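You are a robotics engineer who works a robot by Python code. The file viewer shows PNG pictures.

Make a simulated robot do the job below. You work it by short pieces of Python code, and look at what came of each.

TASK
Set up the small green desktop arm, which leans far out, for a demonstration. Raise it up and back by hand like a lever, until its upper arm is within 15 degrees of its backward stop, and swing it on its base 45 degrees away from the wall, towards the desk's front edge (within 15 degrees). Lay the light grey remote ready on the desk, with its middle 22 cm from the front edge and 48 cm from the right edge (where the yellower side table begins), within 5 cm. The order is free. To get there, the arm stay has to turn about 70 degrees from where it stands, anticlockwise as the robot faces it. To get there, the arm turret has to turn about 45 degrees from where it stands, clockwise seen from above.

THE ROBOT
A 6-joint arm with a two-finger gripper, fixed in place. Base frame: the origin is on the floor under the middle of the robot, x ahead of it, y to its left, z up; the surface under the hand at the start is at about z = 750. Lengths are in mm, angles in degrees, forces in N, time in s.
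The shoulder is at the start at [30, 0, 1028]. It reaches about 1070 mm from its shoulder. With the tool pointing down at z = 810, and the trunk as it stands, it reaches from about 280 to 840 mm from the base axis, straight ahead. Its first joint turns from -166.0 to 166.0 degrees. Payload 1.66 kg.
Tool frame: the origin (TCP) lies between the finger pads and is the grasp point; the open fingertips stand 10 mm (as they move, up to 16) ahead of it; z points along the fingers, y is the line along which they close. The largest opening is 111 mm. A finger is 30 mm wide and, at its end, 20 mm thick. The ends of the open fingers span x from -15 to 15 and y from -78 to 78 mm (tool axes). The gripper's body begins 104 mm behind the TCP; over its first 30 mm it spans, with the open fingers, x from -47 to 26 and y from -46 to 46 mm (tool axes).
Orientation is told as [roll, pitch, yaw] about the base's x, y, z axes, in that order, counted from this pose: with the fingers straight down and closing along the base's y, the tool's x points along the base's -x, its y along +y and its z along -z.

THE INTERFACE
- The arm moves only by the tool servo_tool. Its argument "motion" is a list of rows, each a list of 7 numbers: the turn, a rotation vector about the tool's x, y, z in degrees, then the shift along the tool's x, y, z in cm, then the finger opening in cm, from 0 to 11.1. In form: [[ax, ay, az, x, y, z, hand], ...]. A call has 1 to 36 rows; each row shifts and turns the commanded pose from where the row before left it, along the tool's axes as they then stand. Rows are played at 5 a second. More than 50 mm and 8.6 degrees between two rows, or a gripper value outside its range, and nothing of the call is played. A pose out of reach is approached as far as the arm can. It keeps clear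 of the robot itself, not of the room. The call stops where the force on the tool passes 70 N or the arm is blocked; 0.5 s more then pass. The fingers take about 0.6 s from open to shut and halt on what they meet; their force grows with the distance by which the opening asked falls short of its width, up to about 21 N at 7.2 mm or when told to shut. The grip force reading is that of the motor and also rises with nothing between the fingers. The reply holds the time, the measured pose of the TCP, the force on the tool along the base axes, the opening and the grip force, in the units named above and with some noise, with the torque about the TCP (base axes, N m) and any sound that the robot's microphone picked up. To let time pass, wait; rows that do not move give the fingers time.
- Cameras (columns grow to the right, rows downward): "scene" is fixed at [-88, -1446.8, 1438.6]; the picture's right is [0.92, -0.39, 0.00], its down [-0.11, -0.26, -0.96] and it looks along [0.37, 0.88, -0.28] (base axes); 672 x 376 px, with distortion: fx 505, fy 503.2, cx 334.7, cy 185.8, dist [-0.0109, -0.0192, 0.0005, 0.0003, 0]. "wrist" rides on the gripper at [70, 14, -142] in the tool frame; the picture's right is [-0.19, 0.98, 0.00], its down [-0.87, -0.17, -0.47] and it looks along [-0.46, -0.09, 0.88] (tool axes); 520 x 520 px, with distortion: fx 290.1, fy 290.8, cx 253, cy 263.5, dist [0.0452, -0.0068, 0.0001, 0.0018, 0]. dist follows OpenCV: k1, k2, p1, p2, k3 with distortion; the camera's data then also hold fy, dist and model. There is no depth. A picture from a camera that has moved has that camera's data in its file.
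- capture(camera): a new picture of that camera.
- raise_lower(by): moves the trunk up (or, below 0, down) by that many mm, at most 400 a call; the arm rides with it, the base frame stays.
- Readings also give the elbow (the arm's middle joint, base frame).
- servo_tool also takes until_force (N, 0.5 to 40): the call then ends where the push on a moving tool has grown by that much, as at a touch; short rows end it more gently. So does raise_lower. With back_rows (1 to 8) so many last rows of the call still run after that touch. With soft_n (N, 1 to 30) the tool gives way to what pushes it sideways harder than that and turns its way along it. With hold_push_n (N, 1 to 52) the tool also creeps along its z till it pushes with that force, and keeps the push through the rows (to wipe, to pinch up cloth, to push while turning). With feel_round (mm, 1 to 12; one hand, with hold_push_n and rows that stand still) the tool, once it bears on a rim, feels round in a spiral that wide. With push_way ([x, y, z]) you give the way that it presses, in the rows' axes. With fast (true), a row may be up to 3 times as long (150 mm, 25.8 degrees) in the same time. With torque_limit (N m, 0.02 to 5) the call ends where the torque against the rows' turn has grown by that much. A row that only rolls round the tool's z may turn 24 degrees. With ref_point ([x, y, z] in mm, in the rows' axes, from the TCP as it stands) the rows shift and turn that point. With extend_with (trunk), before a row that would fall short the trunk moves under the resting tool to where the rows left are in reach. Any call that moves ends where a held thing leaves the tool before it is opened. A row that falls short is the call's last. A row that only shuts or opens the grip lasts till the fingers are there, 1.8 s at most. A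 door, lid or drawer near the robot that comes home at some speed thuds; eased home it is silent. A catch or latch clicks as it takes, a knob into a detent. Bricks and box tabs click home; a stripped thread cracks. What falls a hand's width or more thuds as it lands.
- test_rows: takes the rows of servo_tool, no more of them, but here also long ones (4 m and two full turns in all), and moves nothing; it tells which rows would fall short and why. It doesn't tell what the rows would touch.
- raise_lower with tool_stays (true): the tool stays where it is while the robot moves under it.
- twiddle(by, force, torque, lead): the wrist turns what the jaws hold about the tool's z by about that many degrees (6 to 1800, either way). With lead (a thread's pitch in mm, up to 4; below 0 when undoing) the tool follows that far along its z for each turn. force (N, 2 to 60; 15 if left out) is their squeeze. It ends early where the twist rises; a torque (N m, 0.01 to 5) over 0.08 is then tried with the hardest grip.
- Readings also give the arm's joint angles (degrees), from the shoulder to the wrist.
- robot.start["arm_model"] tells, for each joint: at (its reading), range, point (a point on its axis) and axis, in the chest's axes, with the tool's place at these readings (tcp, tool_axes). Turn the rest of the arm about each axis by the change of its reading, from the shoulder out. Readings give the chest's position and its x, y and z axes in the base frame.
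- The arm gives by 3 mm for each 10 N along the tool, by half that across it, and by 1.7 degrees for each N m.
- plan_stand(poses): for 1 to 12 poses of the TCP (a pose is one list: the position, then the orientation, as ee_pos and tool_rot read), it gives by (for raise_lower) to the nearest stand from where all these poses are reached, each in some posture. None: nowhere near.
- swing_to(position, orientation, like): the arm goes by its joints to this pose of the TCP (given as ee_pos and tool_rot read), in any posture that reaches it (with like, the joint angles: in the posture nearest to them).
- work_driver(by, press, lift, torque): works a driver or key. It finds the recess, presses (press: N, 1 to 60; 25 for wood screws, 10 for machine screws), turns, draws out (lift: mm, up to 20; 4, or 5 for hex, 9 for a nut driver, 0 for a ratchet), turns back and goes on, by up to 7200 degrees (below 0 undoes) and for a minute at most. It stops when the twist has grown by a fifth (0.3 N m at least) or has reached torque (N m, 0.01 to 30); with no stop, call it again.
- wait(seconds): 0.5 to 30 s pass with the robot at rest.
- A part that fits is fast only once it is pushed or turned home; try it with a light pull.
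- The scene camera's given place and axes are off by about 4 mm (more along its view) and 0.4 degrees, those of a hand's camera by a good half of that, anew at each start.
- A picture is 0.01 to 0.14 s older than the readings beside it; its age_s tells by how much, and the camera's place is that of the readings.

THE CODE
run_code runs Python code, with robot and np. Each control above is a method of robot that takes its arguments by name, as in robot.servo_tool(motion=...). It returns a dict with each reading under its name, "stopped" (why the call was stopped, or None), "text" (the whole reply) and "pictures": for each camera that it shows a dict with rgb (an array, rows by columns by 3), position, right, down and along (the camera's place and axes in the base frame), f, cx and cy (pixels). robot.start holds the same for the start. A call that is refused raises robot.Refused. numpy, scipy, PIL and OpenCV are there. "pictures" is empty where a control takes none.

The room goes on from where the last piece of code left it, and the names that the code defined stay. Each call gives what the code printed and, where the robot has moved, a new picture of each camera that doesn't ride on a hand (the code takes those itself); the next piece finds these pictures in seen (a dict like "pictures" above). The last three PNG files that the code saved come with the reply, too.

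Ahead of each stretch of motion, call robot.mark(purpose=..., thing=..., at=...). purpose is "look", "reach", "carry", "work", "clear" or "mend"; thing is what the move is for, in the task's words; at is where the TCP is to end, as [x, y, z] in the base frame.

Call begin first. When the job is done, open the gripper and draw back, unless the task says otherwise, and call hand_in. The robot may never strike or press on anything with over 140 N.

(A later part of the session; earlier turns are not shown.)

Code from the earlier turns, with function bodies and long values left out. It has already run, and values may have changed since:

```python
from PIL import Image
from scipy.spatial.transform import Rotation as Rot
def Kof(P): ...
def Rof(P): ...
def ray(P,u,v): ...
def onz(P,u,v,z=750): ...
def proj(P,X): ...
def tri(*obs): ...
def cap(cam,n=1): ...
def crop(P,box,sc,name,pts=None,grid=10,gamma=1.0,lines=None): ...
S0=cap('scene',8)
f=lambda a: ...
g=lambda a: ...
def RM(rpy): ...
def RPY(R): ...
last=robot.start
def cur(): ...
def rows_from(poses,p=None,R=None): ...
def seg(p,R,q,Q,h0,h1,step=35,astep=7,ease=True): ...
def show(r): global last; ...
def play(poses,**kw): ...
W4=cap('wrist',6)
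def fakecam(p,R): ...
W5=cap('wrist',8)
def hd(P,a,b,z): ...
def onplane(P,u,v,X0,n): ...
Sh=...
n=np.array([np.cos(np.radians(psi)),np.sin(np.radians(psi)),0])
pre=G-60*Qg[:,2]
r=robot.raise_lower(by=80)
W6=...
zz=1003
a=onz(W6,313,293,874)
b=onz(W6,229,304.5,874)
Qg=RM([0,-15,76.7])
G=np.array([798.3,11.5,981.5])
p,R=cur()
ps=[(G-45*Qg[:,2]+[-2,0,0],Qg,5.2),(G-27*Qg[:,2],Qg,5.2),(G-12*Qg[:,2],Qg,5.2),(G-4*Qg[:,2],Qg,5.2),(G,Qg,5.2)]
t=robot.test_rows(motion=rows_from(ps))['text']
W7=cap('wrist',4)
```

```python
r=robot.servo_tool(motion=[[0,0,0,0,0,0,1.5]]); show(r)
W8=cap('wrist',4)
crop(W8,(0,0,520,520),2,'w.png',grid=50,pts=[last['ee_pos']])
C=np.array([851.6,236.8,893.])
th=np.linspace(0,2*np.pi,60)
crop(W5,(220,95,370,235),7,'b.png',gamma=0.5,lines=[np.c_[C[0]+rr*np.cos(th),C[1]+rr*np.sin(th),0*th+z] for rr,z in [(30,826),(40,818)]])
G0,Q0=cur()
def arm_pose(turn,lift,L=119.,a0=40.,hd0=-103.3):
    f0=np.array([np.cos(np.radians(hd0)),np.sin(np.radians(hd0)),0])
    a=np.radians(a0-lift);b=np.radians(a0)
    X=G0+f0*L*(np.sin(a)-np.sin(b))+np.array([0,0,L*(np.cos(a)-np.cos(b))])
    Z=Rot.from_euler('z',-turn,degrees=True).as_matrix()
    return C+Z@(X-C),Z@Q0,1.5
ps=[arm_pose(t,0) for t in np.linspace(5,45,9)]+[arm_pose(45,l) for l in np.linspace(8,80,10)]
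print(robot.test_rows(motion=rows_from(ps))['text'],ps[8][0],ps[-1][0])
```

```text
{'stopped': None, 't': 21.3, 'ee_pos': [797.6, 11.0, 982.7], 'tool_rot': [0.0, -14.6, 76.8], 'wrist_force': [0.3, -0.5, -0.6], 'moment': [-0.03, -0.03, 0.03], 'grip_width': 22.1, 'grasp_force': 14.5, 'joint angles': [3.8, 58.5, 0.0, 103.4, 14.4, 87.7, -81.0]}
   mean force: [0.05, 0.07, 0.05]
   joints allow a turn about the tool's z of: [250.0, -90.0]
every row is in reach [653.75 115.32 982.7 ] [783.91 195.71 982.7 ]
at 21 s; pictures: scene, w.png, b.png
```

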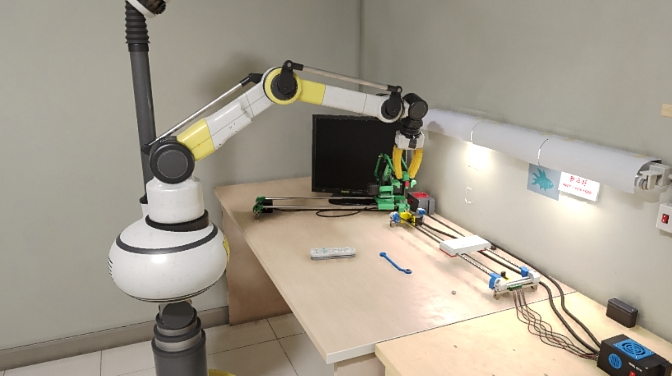

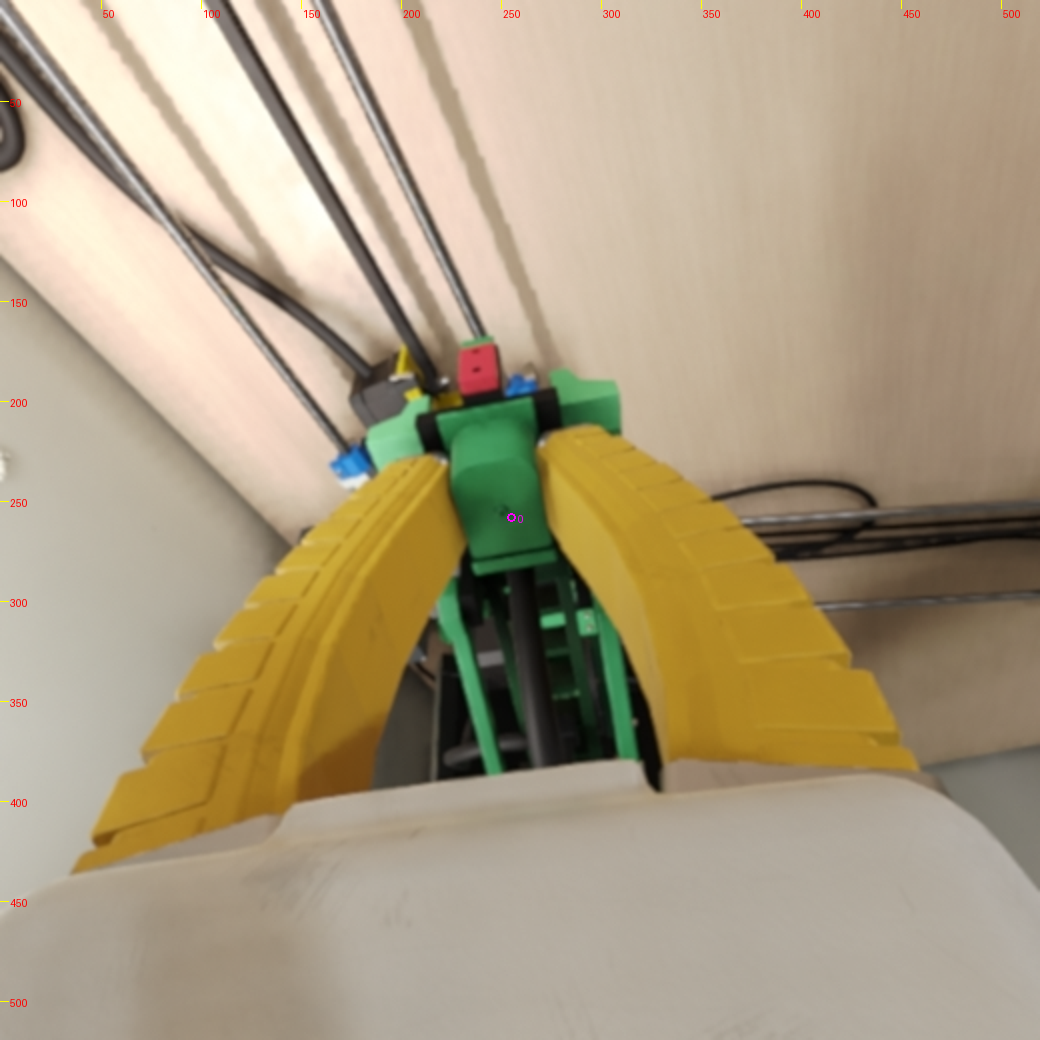

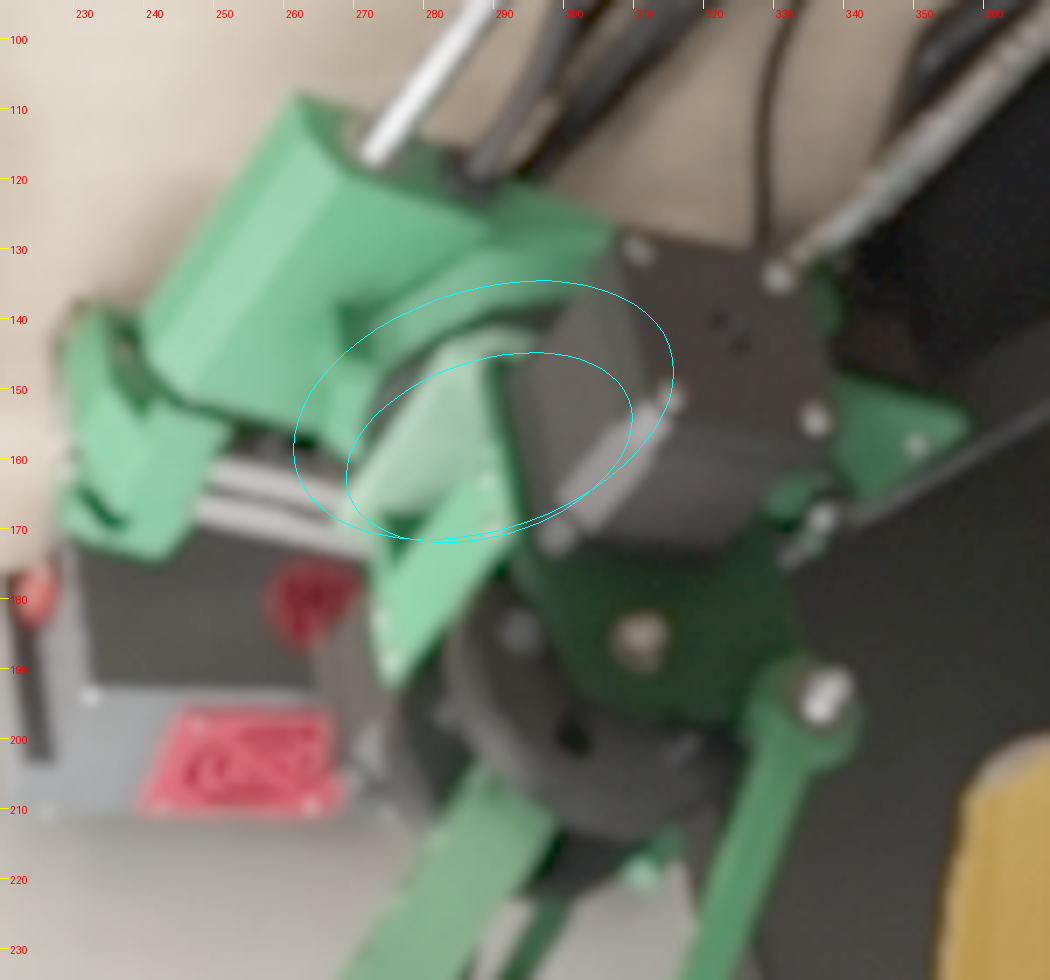

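```python
def AP(*a,**k):
    q,Q,_=arm_pose(*a,**k); return q,Q,0.0
ps=[AP(t,0) for t in np.linspace(1.25,15,12)]
robot.mark(purpose='work',thing='arm turret',at=list(map(float,AP(45,0)[0])))
play(ps,until_force=14)
print(ps[-1][0])
W9=cap('wrist',4)
crop(W9,(0,0,520,520),2,'w.png',grid=50,pts=[last['ee_pos']])
S2=cap('scene',6); crop(S2,(335,130,445,230),9,'a.png',gamma=0.7)
```

```text
{'stopped': None, 't': 24.1, 'ee_pos': [740.6, 33.8, 980.8], 'tool_rot': [-0.5, -14.6, 61.8], 'wrist_force': [-1.6, -1.5, -0.9], 'moment': [-0.01, -0.01, 0.16], 'grip_width': 21.4, 'grasp_force': 20.1, 'joint angles': [1.8, 45.5, 0.0, 115.3, 13.0, 83.1, -64.4]}
   joints allow a turn about the tool's z of: [230.0, -100.0]
[741.    32.67 982.7 ]
at 24 s; pictures: scene, w.png, a.png
```

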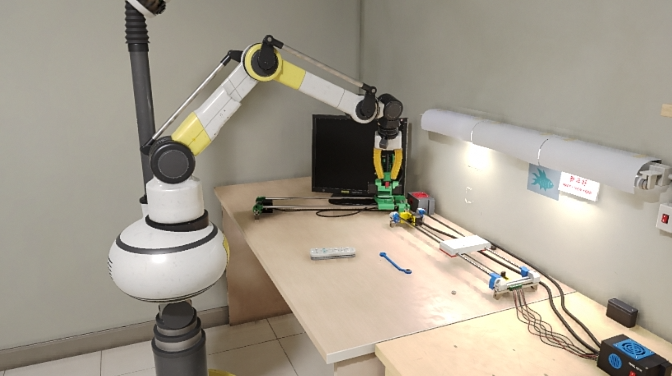

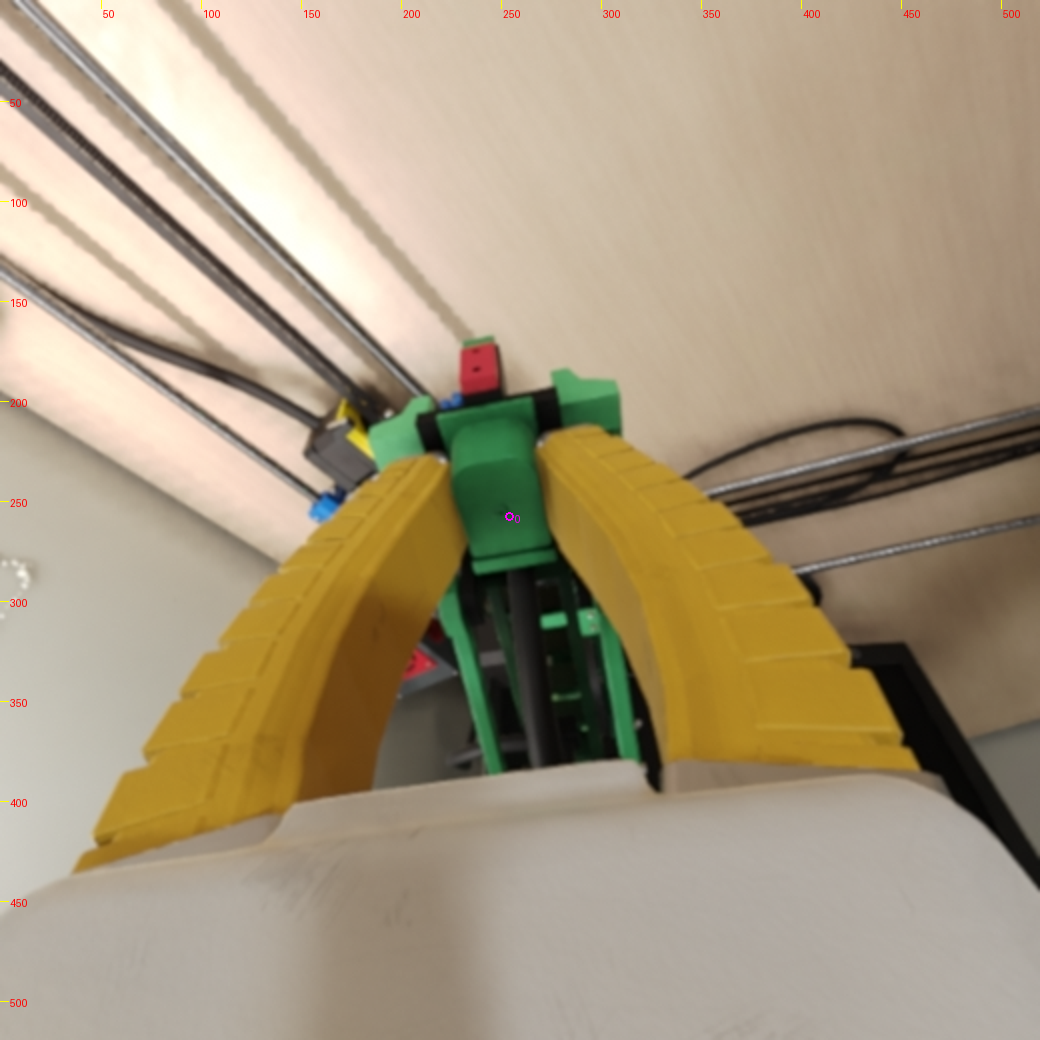

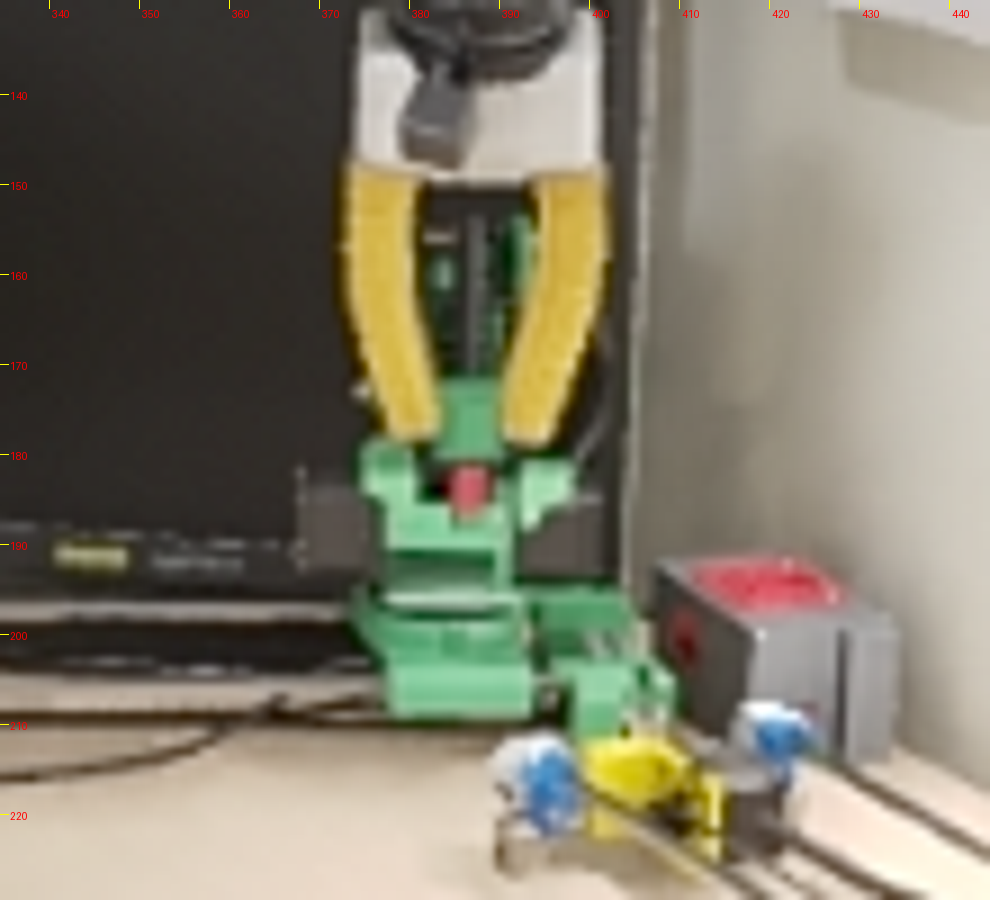

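```python
ps=[AP(t,0) for t in np.linspace(16.25,45.5,24)]
play(ps,until_force=14)
print(ps[-1][0])
W10=cap('wrist',4)
crop(W10,(0,0,520,520),2,'w.png',grid=50,pts=[last['ee_pos']])
S3=cap('scene',6); crop(S3,(335,130,445,230),9,'a.png',gamma=0.7)
```

```text
{'stopped': None, 't': 29.5, 'ee_pos': [651.3, 117.7, 984.2], 'tool_rot': [-0.2, -14.6, 31.5], 'wrist_force': [-2.3, -0.9, -1.0], 'moment': [-0.06, -0.02, 0.1], 'grip_width': 21.4, 'grasp_force': 20.0, 'joint angles': [-8.5, 31.2, 0.0, 125.8, 5.7, 76.5, -23.7]}
   joints allow a turn about the tool's z of: [190.0, -140.0]
[652.7  117.05 982.7 ]
at 30 s; pictures: scene, w.png, a.png
```

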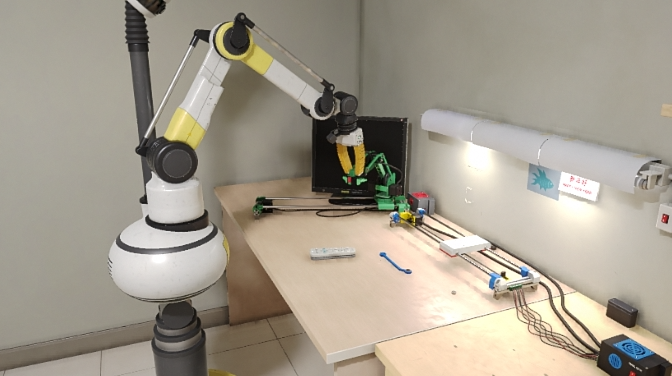

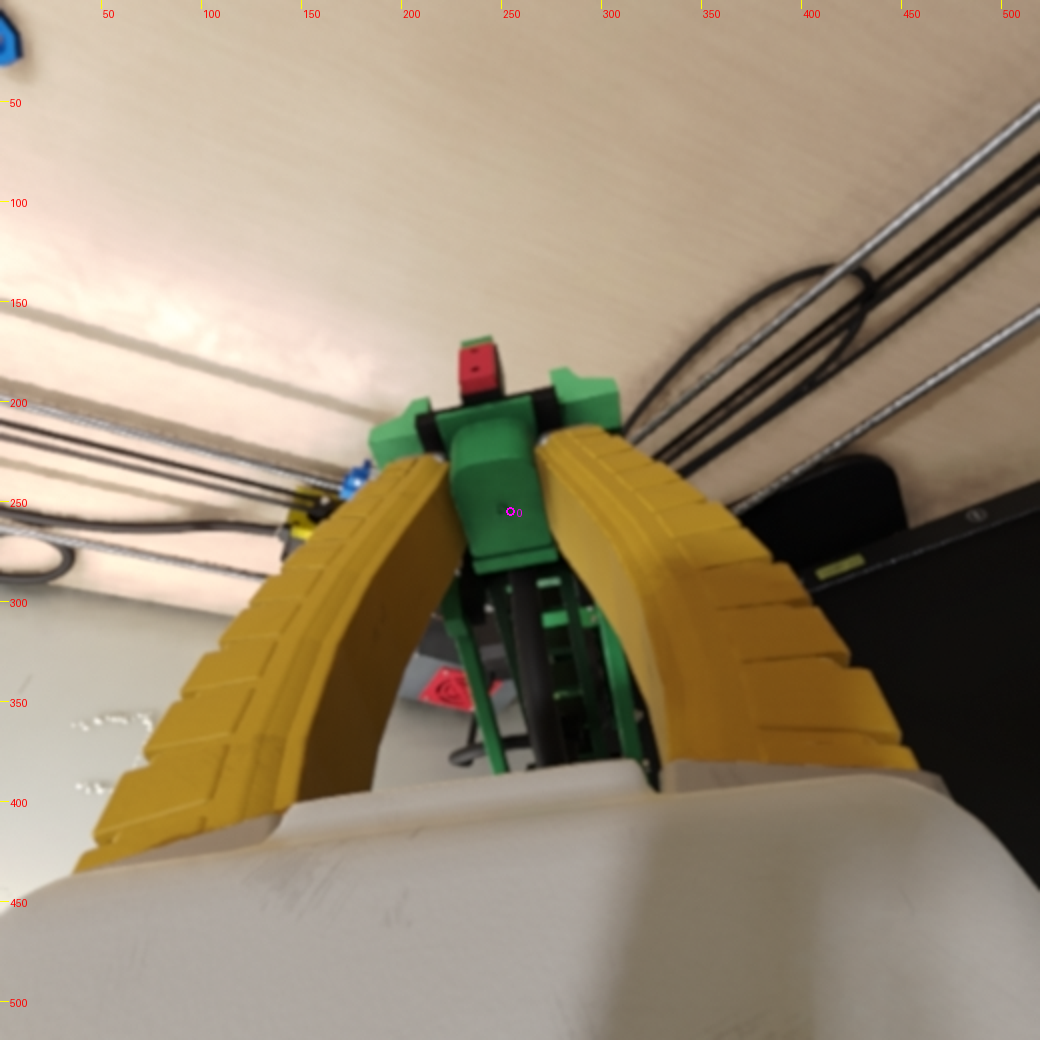

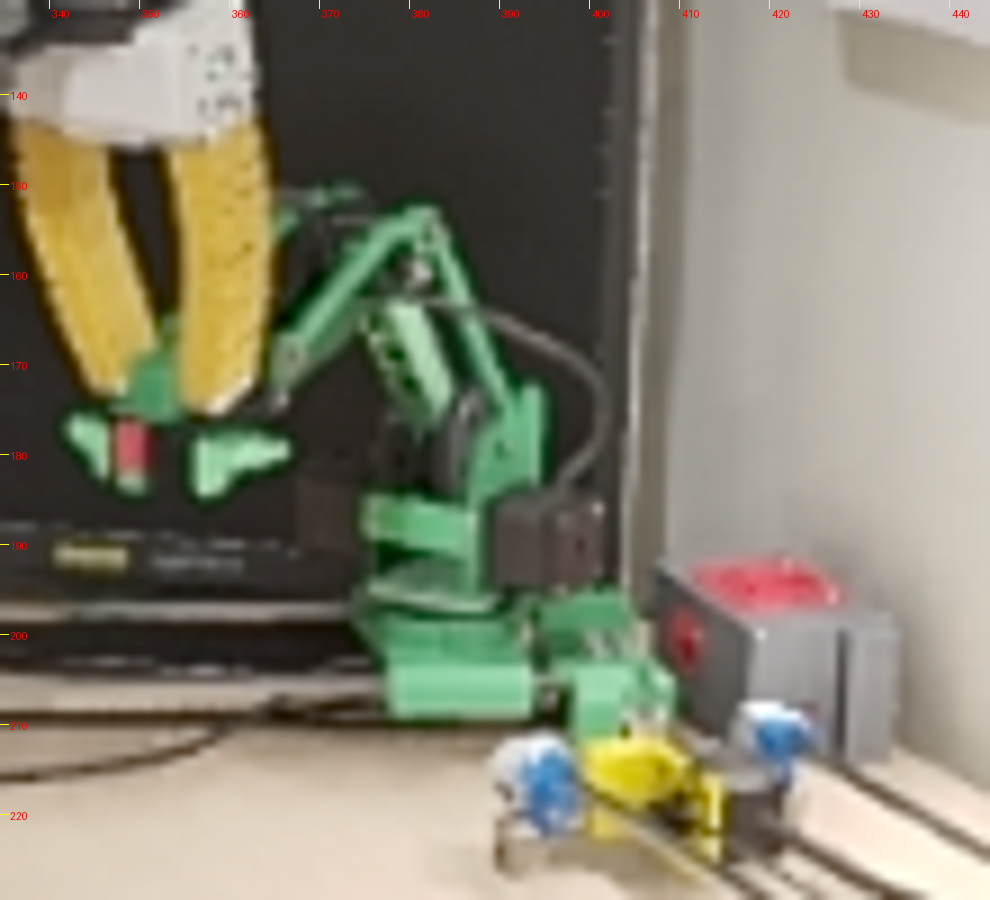

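```python
B,e=tri((W5,460,93),(W10,420,283.5));print('benq',B,e)
def plane(P,a,b):
    o,d1=ray(P,*a);_,d2=ray(P,*b);nn=np.cross(d1,d2);return o,nn/np.linalg.norm(nn)
o,nn=plane(W6,(219.5,308),(215.7,389))
E=[onplane(W5,u,v,o,nn) for u,v in [(318,220),(332,275),(345.5,326)]];print(E)
o,nn=plane(S0,(404,190),(406,125))
print([onplane(W5,u,v,o,nn) for u,v in [(318,220),(332,275),(345.5,326)]])
mn=np.cross(E[0]-B,E[2]-B);mn/=np.linalg.norm(mn);print(mn)
for turn in (0,45,55):
  for back in (30,35,40):
    h=np.radians(76.7-turn);bk=np.array([np.cos(h),np.sin(h),0]);lt=np.array([-bk[1],bk[0],0])
    X=C+bk*(119*np.sin(np.radians(back))+33+9)+lt*38+[0,0,119*np.cos(np.radians(back))+13]
    print(turn,back,X.round(),round((X-B)@mn,1))
```

```text
benq [782.4 472.4 780.6] [0.5, 0.5]
[array([995.71, 328.9 , 857.55]), array([998.42, 333.23, 969.39]), array([1001.04,  337.5 , 1062.76])]
[array([964.95, 314.25, 872.1 ]), array([965.75, 317.47, 977.33]), array([ 966.78,  320.77, 1064.59])]
[-0.57 -0.82  0.05]
0 30 [ 838.  344. 1009.] 84.7
0 35 [ 840.  353. 1003.] 76.2
0 40 [842. 361. 997.] 68.3
45 30 [ 918.  322. 1009.] 57.0
45 35 [ 925.  327. 1003.] 48.7
45 40 [932. 331. 997.] 40.9
55 30 [ 932.  310. 1009.] 59.6
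55 35 [ 940.  313. 1003.] 52.1
55 40 [948. 316. 997.] 44.9
at 30 s; pictures: none, as the robot has not moved
```

```python
ps=[AP(45.5,l) for l in np.linspace(2.3,25,11)]
robot.mark(purpose='work',thing='arm stay (upper arm of the small green desktop arm)',at=list(map(float,AP(45.5,70)[0])))
play(ps,until_force=14)
print(ps[-1][0])
W11=cap('wrist',4)
crop(W11,(0,0,520,520),2,'w.png',grid=50,pts=[last['ee_pos']])
S4=cap('scene',6); crop(S4,(335,130,445,230),9,'a.png',gamma=0.7)
```

```text
{'stopped': None, 't': 32.2, 'ee_pos': [692.7, 141.0, 1006.8], 'tool_rot': [0.5, -14.4, 31.9], 'wrist_force': [-2.5, 0.9, -0.7], 'moment': [-0.07, -0.03, 0.39], 'grip_width': 20.7, 'grasp_force': 20.3, 'joint angles': [-9.9, 35.2, 0.0, 118.5, 6.0, 76.8, -22.8]}
   joints allow a turn about the tool's z of: [190.0, -150.0]
[ 691.78  140.72 1006.49]
at 32 s; pictures: scene, w.png, a.png
```

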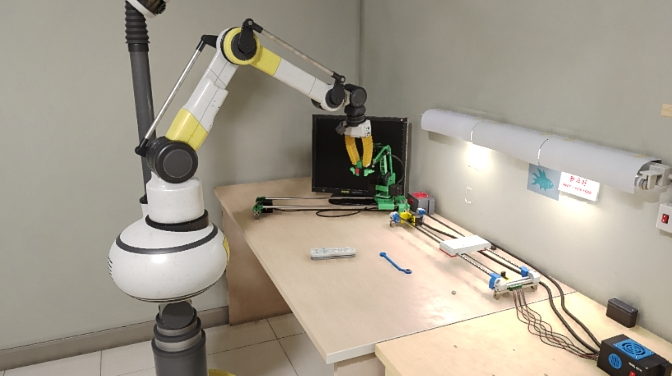

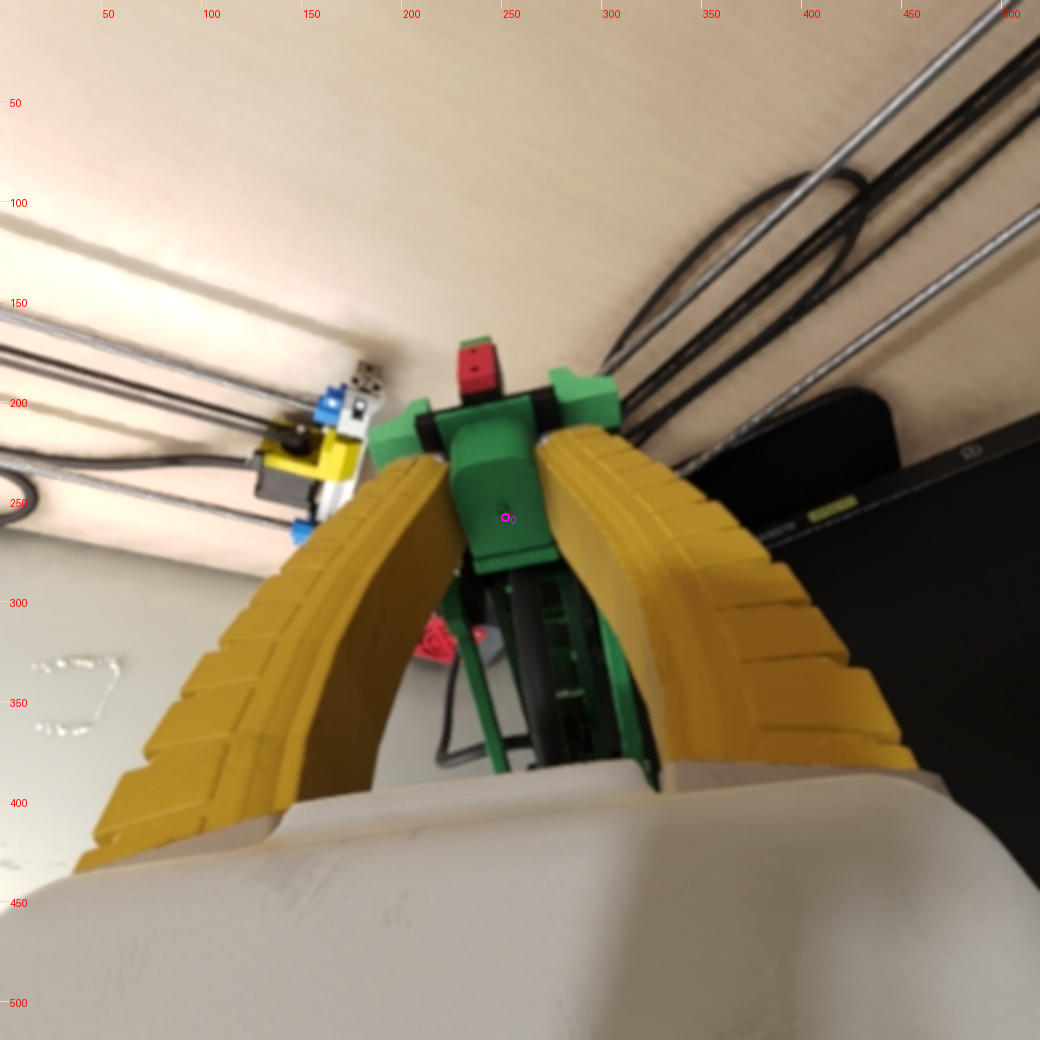

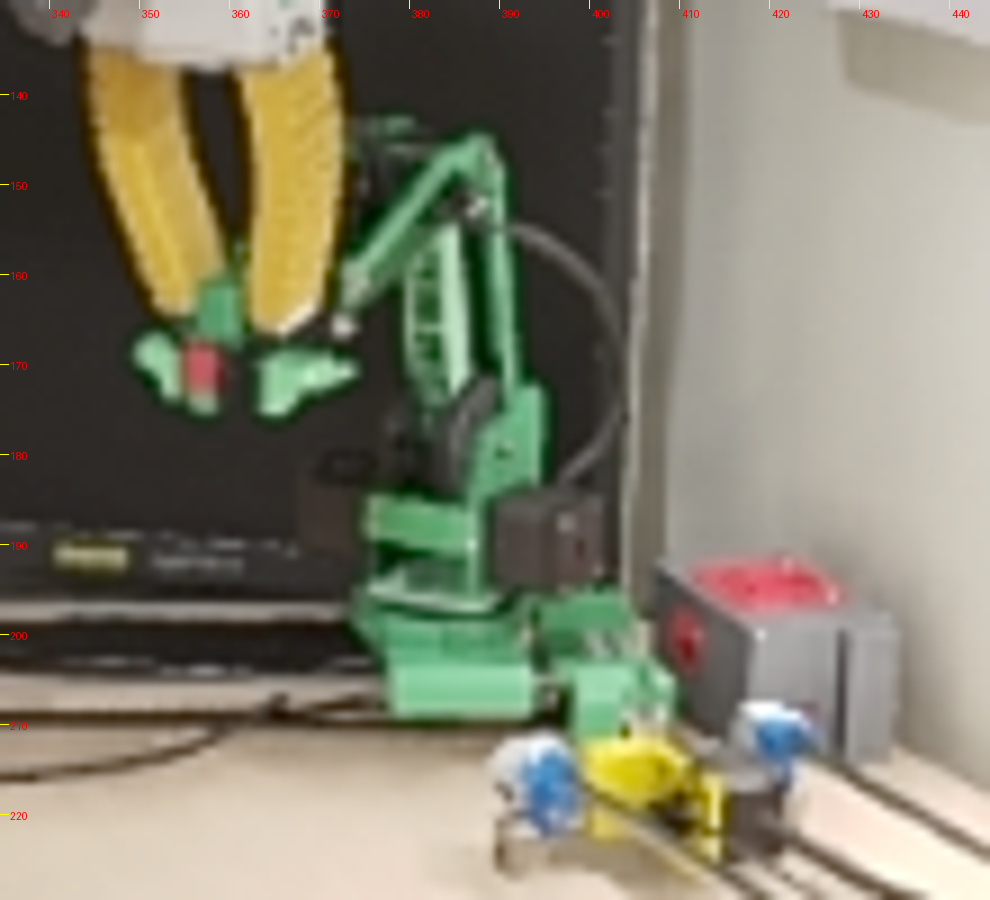

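```python
P25=AP(45.5,25)[0]
def AP2(l,d=1.2):
    q,Q,h=AP(45.5,l); Z=Rot.from_euler('z',d,degrees=True).as_matrix()
    return P25+Z@(q-P25),Z@Q,h
ps=[AP2(l) for l in np.linspace(27.3,70,20)]
play(ps,until_force=8)
print(ps[-1][0])
W12=cap('wrist',4)
crop(W12,(0,0,520,520),2,'w.png',grid=50,pts=[last['ee_pos']])
S5=cap('scene',6); crop(S5,(335,130,445,230),9,'a.png',gamma=0.7)
```

```text
{'stopped': None, 't': 36.7, 'ee_pos': [767.2, 188.9, 995.4], 'tool_rot': [-0.1, -14.7, 32.1], 'wrist_force': [-3.6, 0.8, -2.0], 'moment': [-0.04, -0.01, 0.32], 'grip_width': 20.7, 'grasp_force': 19.9, 'joint angles': [-12.8, 47.9, 0.0, 110.8, 4.9, 76.1, -19.9]}
   joints allow a turn about the tool's z of: [190.0, -150.0]
[768.02 189.1  994.6 ]
at 37 s; pictures: scene, w.png, a.png
```

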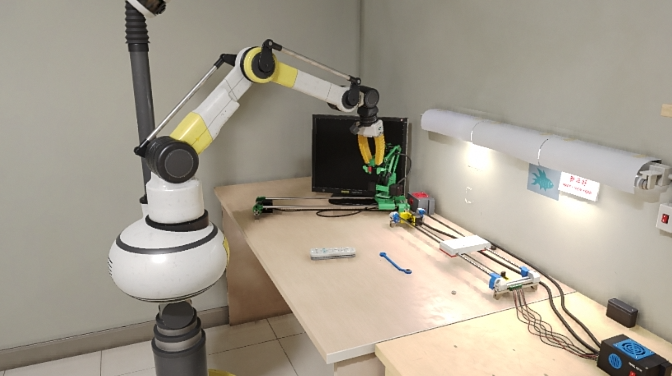

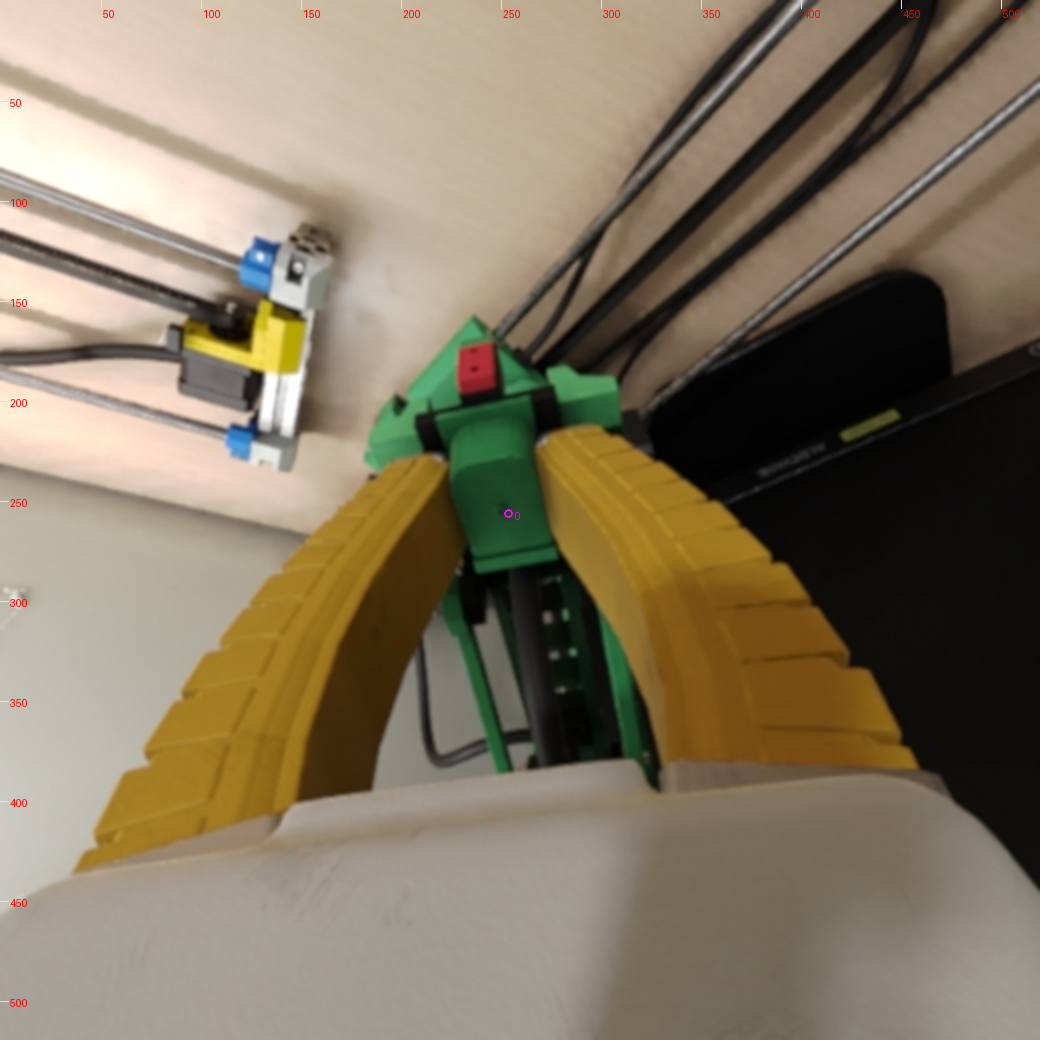

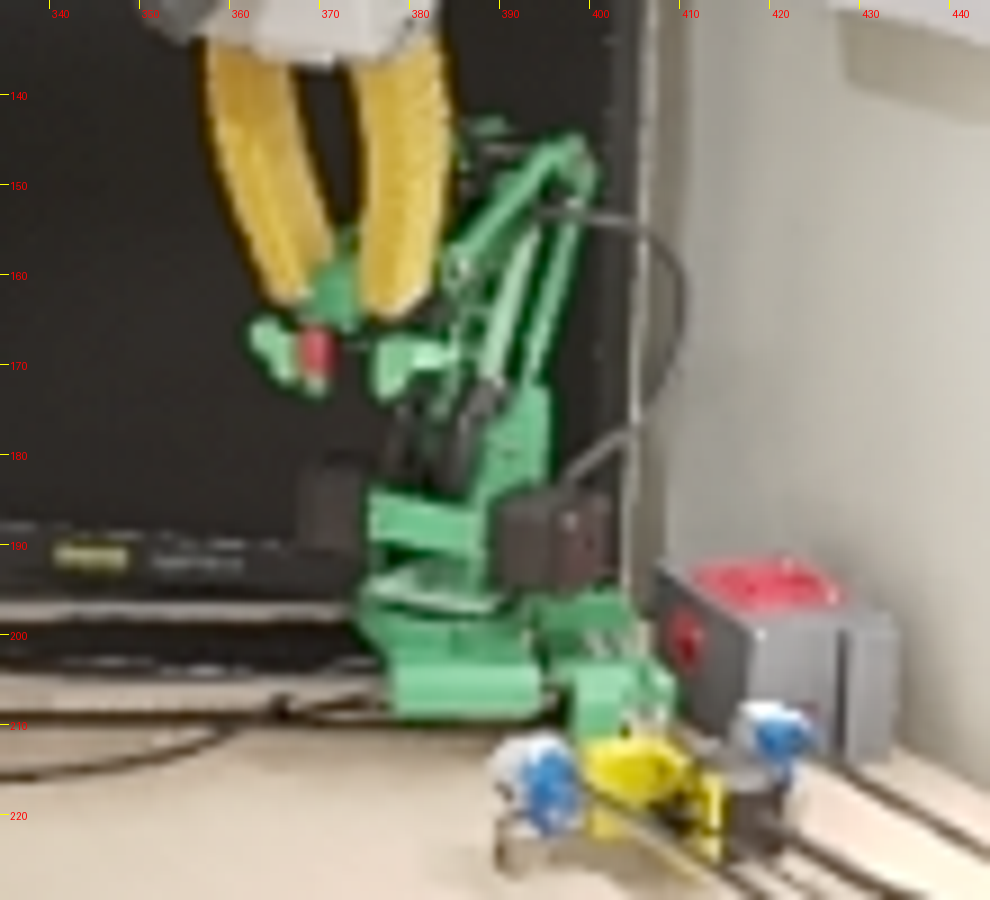

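```python
ps=[AP2(l) for l in np.linspace(71,82,12)]
print(robot.test_rows(motion=rows_from(ps))['text'])
robot.mark(purpose='work',thing='arm stay (upper arm of the small green desktop arm)',at=list(map(float,AP2(76)[0])))
play(ps,until_force=4)
print([ (l,AP2(l)[0].round(1).tolist()) for l in (70,72,74,76,78,80,82)])
W13=cap('wrist',4)
crop(W13,(0,0,520,520),2,'w.png',grid=50,pts=[last['ee_pos']])
S6=cap('scene',6); crop(S6,(335,130,445,230),9,'a.png',gamma=0.7)
```

```text
every row is in reach
{'stopped': "stopped in row 5: the force on the tool changed by as much as was asked; the commanded pose now lies on the row's line, as far along as the tool got", 't': 38.1, 'ee_pos': [771.4, 191.2, 992.5], 'tool_rot': [-0.1, -14.6, 32.6], 'wrist_force': [-3.9, 0.4, -1.1], 'moment': [-0.06, 0.02, 0.23], 'grip_width': 20.7, 'grasp_force': 19.2, 'joint angles': [-12.9, 49.0, 0.0, 110.6, 5.0, 76.2, -20.3]}
   joints allow a turn about the tool's z of: [190.0, -150.0]
   stopped in row 5: the force on the tool changed by as much as was asked; the commanded pose now lies on the row's line, as far along as the tool got
[(70, [768.0, 189.1, 994.6]), (72, [771.0, 191.0, 992.5]), (74, [774.0, 192.9, 990.2]), (76, [776.8, 194.7, 987.8]), (78, [779.6, 196.5, 985.3]), (80, [782.4, 198.2, 982.7]), (82, [785.0, 199.9, 980.0])]
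at 38 s; pictures: scene, w.png, a.png
```

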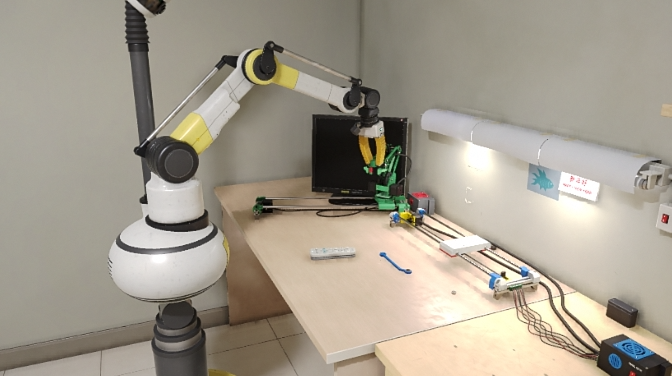

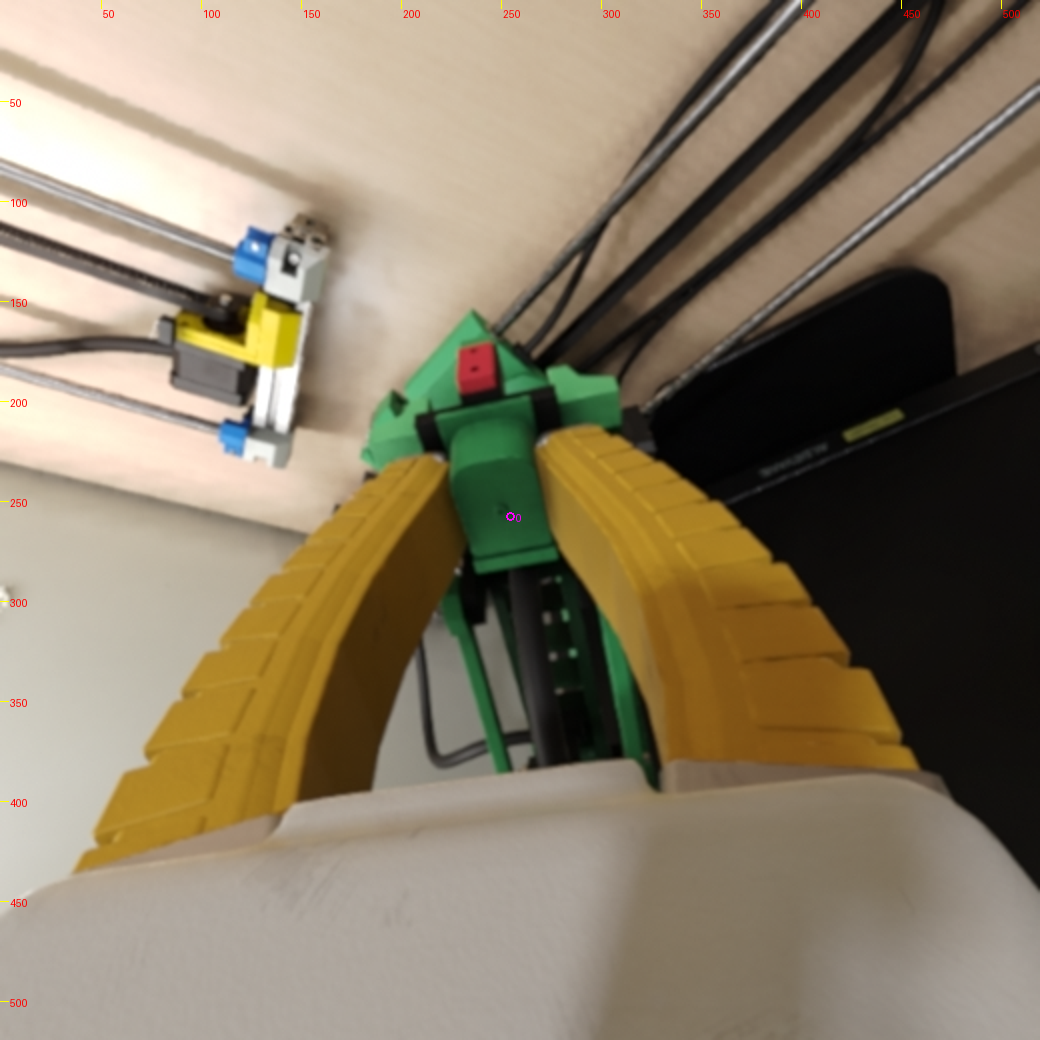

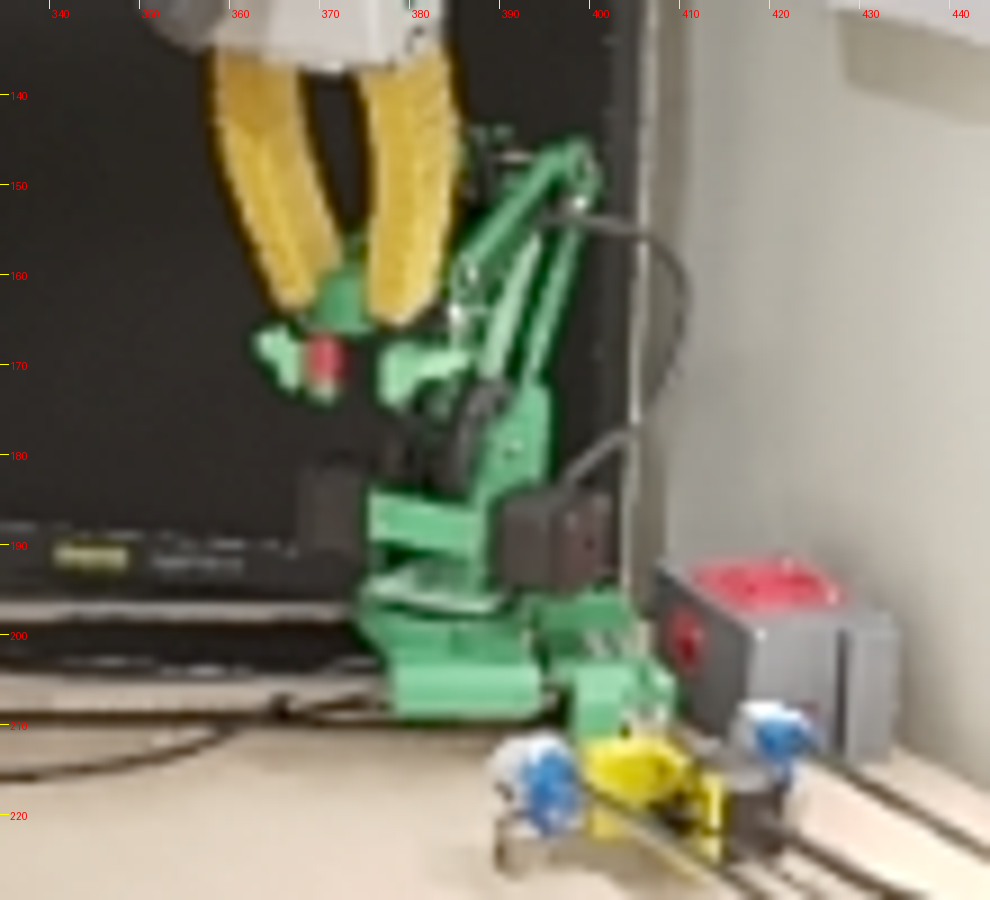

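```python
p,R=cur(); z=R[:,2]; bk=np.array([-np.cos(np.radians(32.5)),-np.sin(np.radians(32.5)),0])
ps=[(p,R,5.5)]+[(p-z*a+bk*b,R,h) for a,b,h in [(8,0,5.5),(25,0,5.5),(48,4,7),(70,16,9),(88,36,11.1),(100,60,11.1),(106,82,11.1),(108,94,11.1)]]
print(robot.test_rows(motion=rows_from(ps))['text'])
robot.mark(purpose='clear',thing='small green desktop arm',at=list(map(float,ps[-1][0])))
play(ps)
W14=cap('wrist',4)
crop(W14,(0,0,520,520),2,'w.png',grid=50,pts=[p])
S7=cap('scene',8); crop(S7,(335,130,445,230),9,'a.png',gamma=0.7)
crop(S7,(290,225,430,295),8,'b.png',pts=[[497,-57,768]])
```

```text
every row is in reach
{'stopped': None, 't': 41.2, 'ee_pos': [670.3, 124.5, 1096.5], 'tool_rot': [0.2, -14.9, 32.1], 'wrist_force': [-0.1, -0.6, -0.1], 'moment': [-0.04, 0.04, 0.02], 'grip_width': 110.8, 'grasp_force': 0.2, 'joint angles': [-8.7, 26.0, 0.0, 108.0, 6.2, 76.5, -24.1]}
   joints allow a turn about the tool's z of: [190.0, -140.0]
at 41 s; pictures: scene, w.png, a.png, b.png
```

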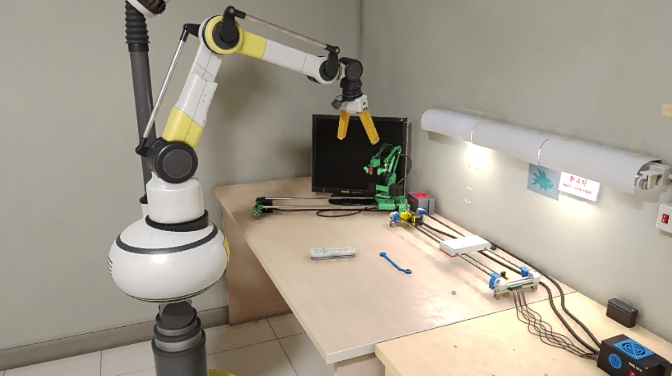

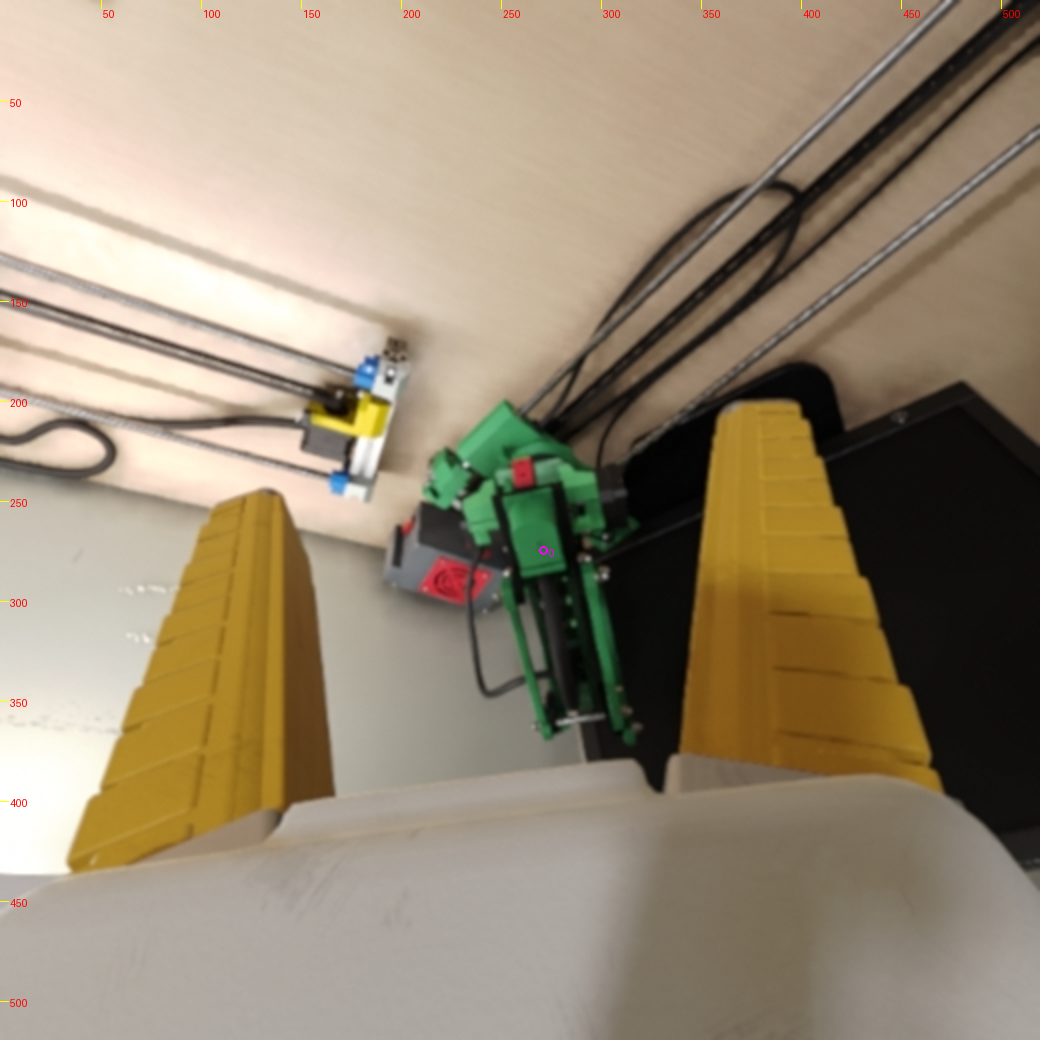

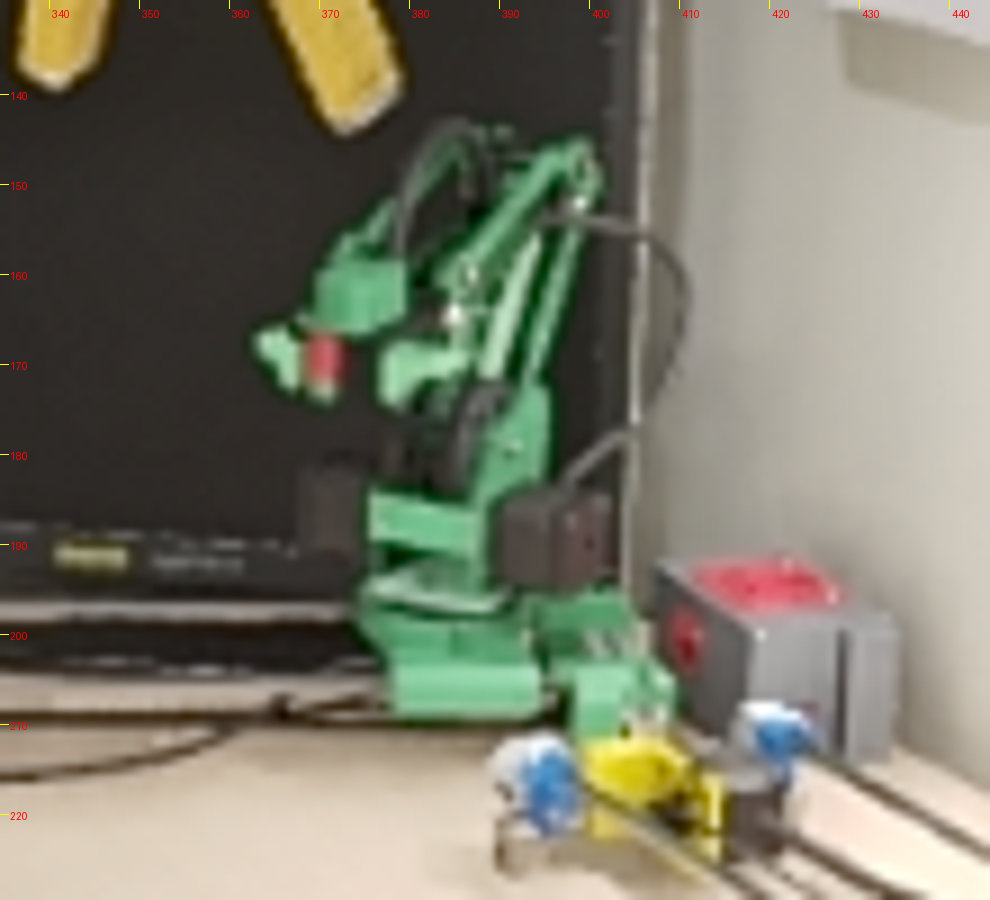

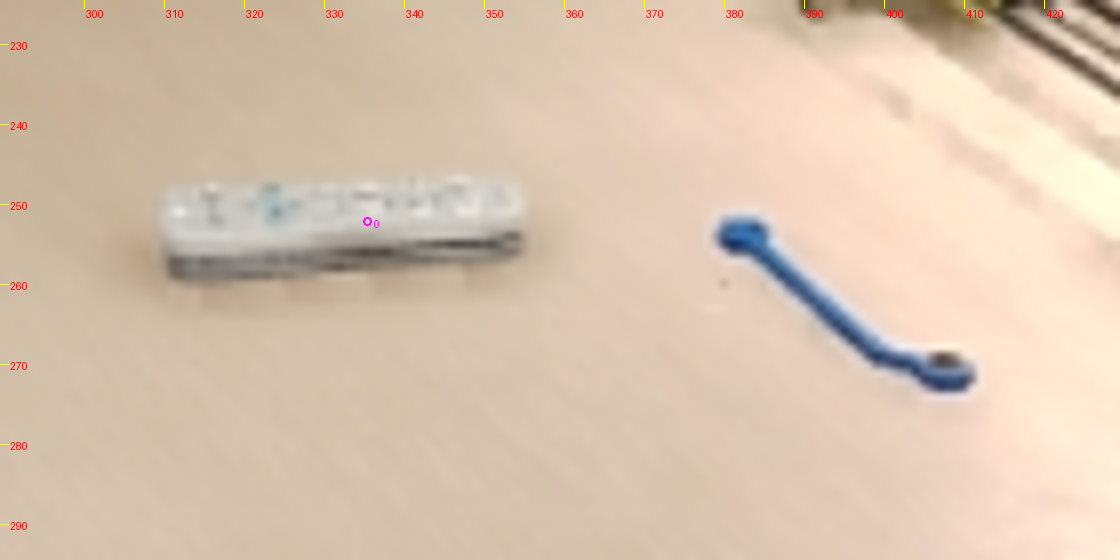

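```python
a=onz(S0,283.8,241.7,768); b=onz(S7,332.3,250.2,768); m=np.array([373,74,768])+b-a
print('remote middle',m,'from front',m[0]-277,'from right',m[1]+537, 'scene only',b[0]-274,b[1]+532)
d=np.abs(S7['rgb'].astype(int)-S0['rgb'].astype(int)).max(2)
Image.fromarray(np.clip(d*4,0,255).astype(np.uint8)).resize((1344,752)).save('d.png')
```

```text
remote middle [498.08 -55.93 768.  ] from front 221.0769774345623 from right 481.0650299189499 scene only 219.5216771986028 494.0012326276185
at 41 s; pictures: d.png
```

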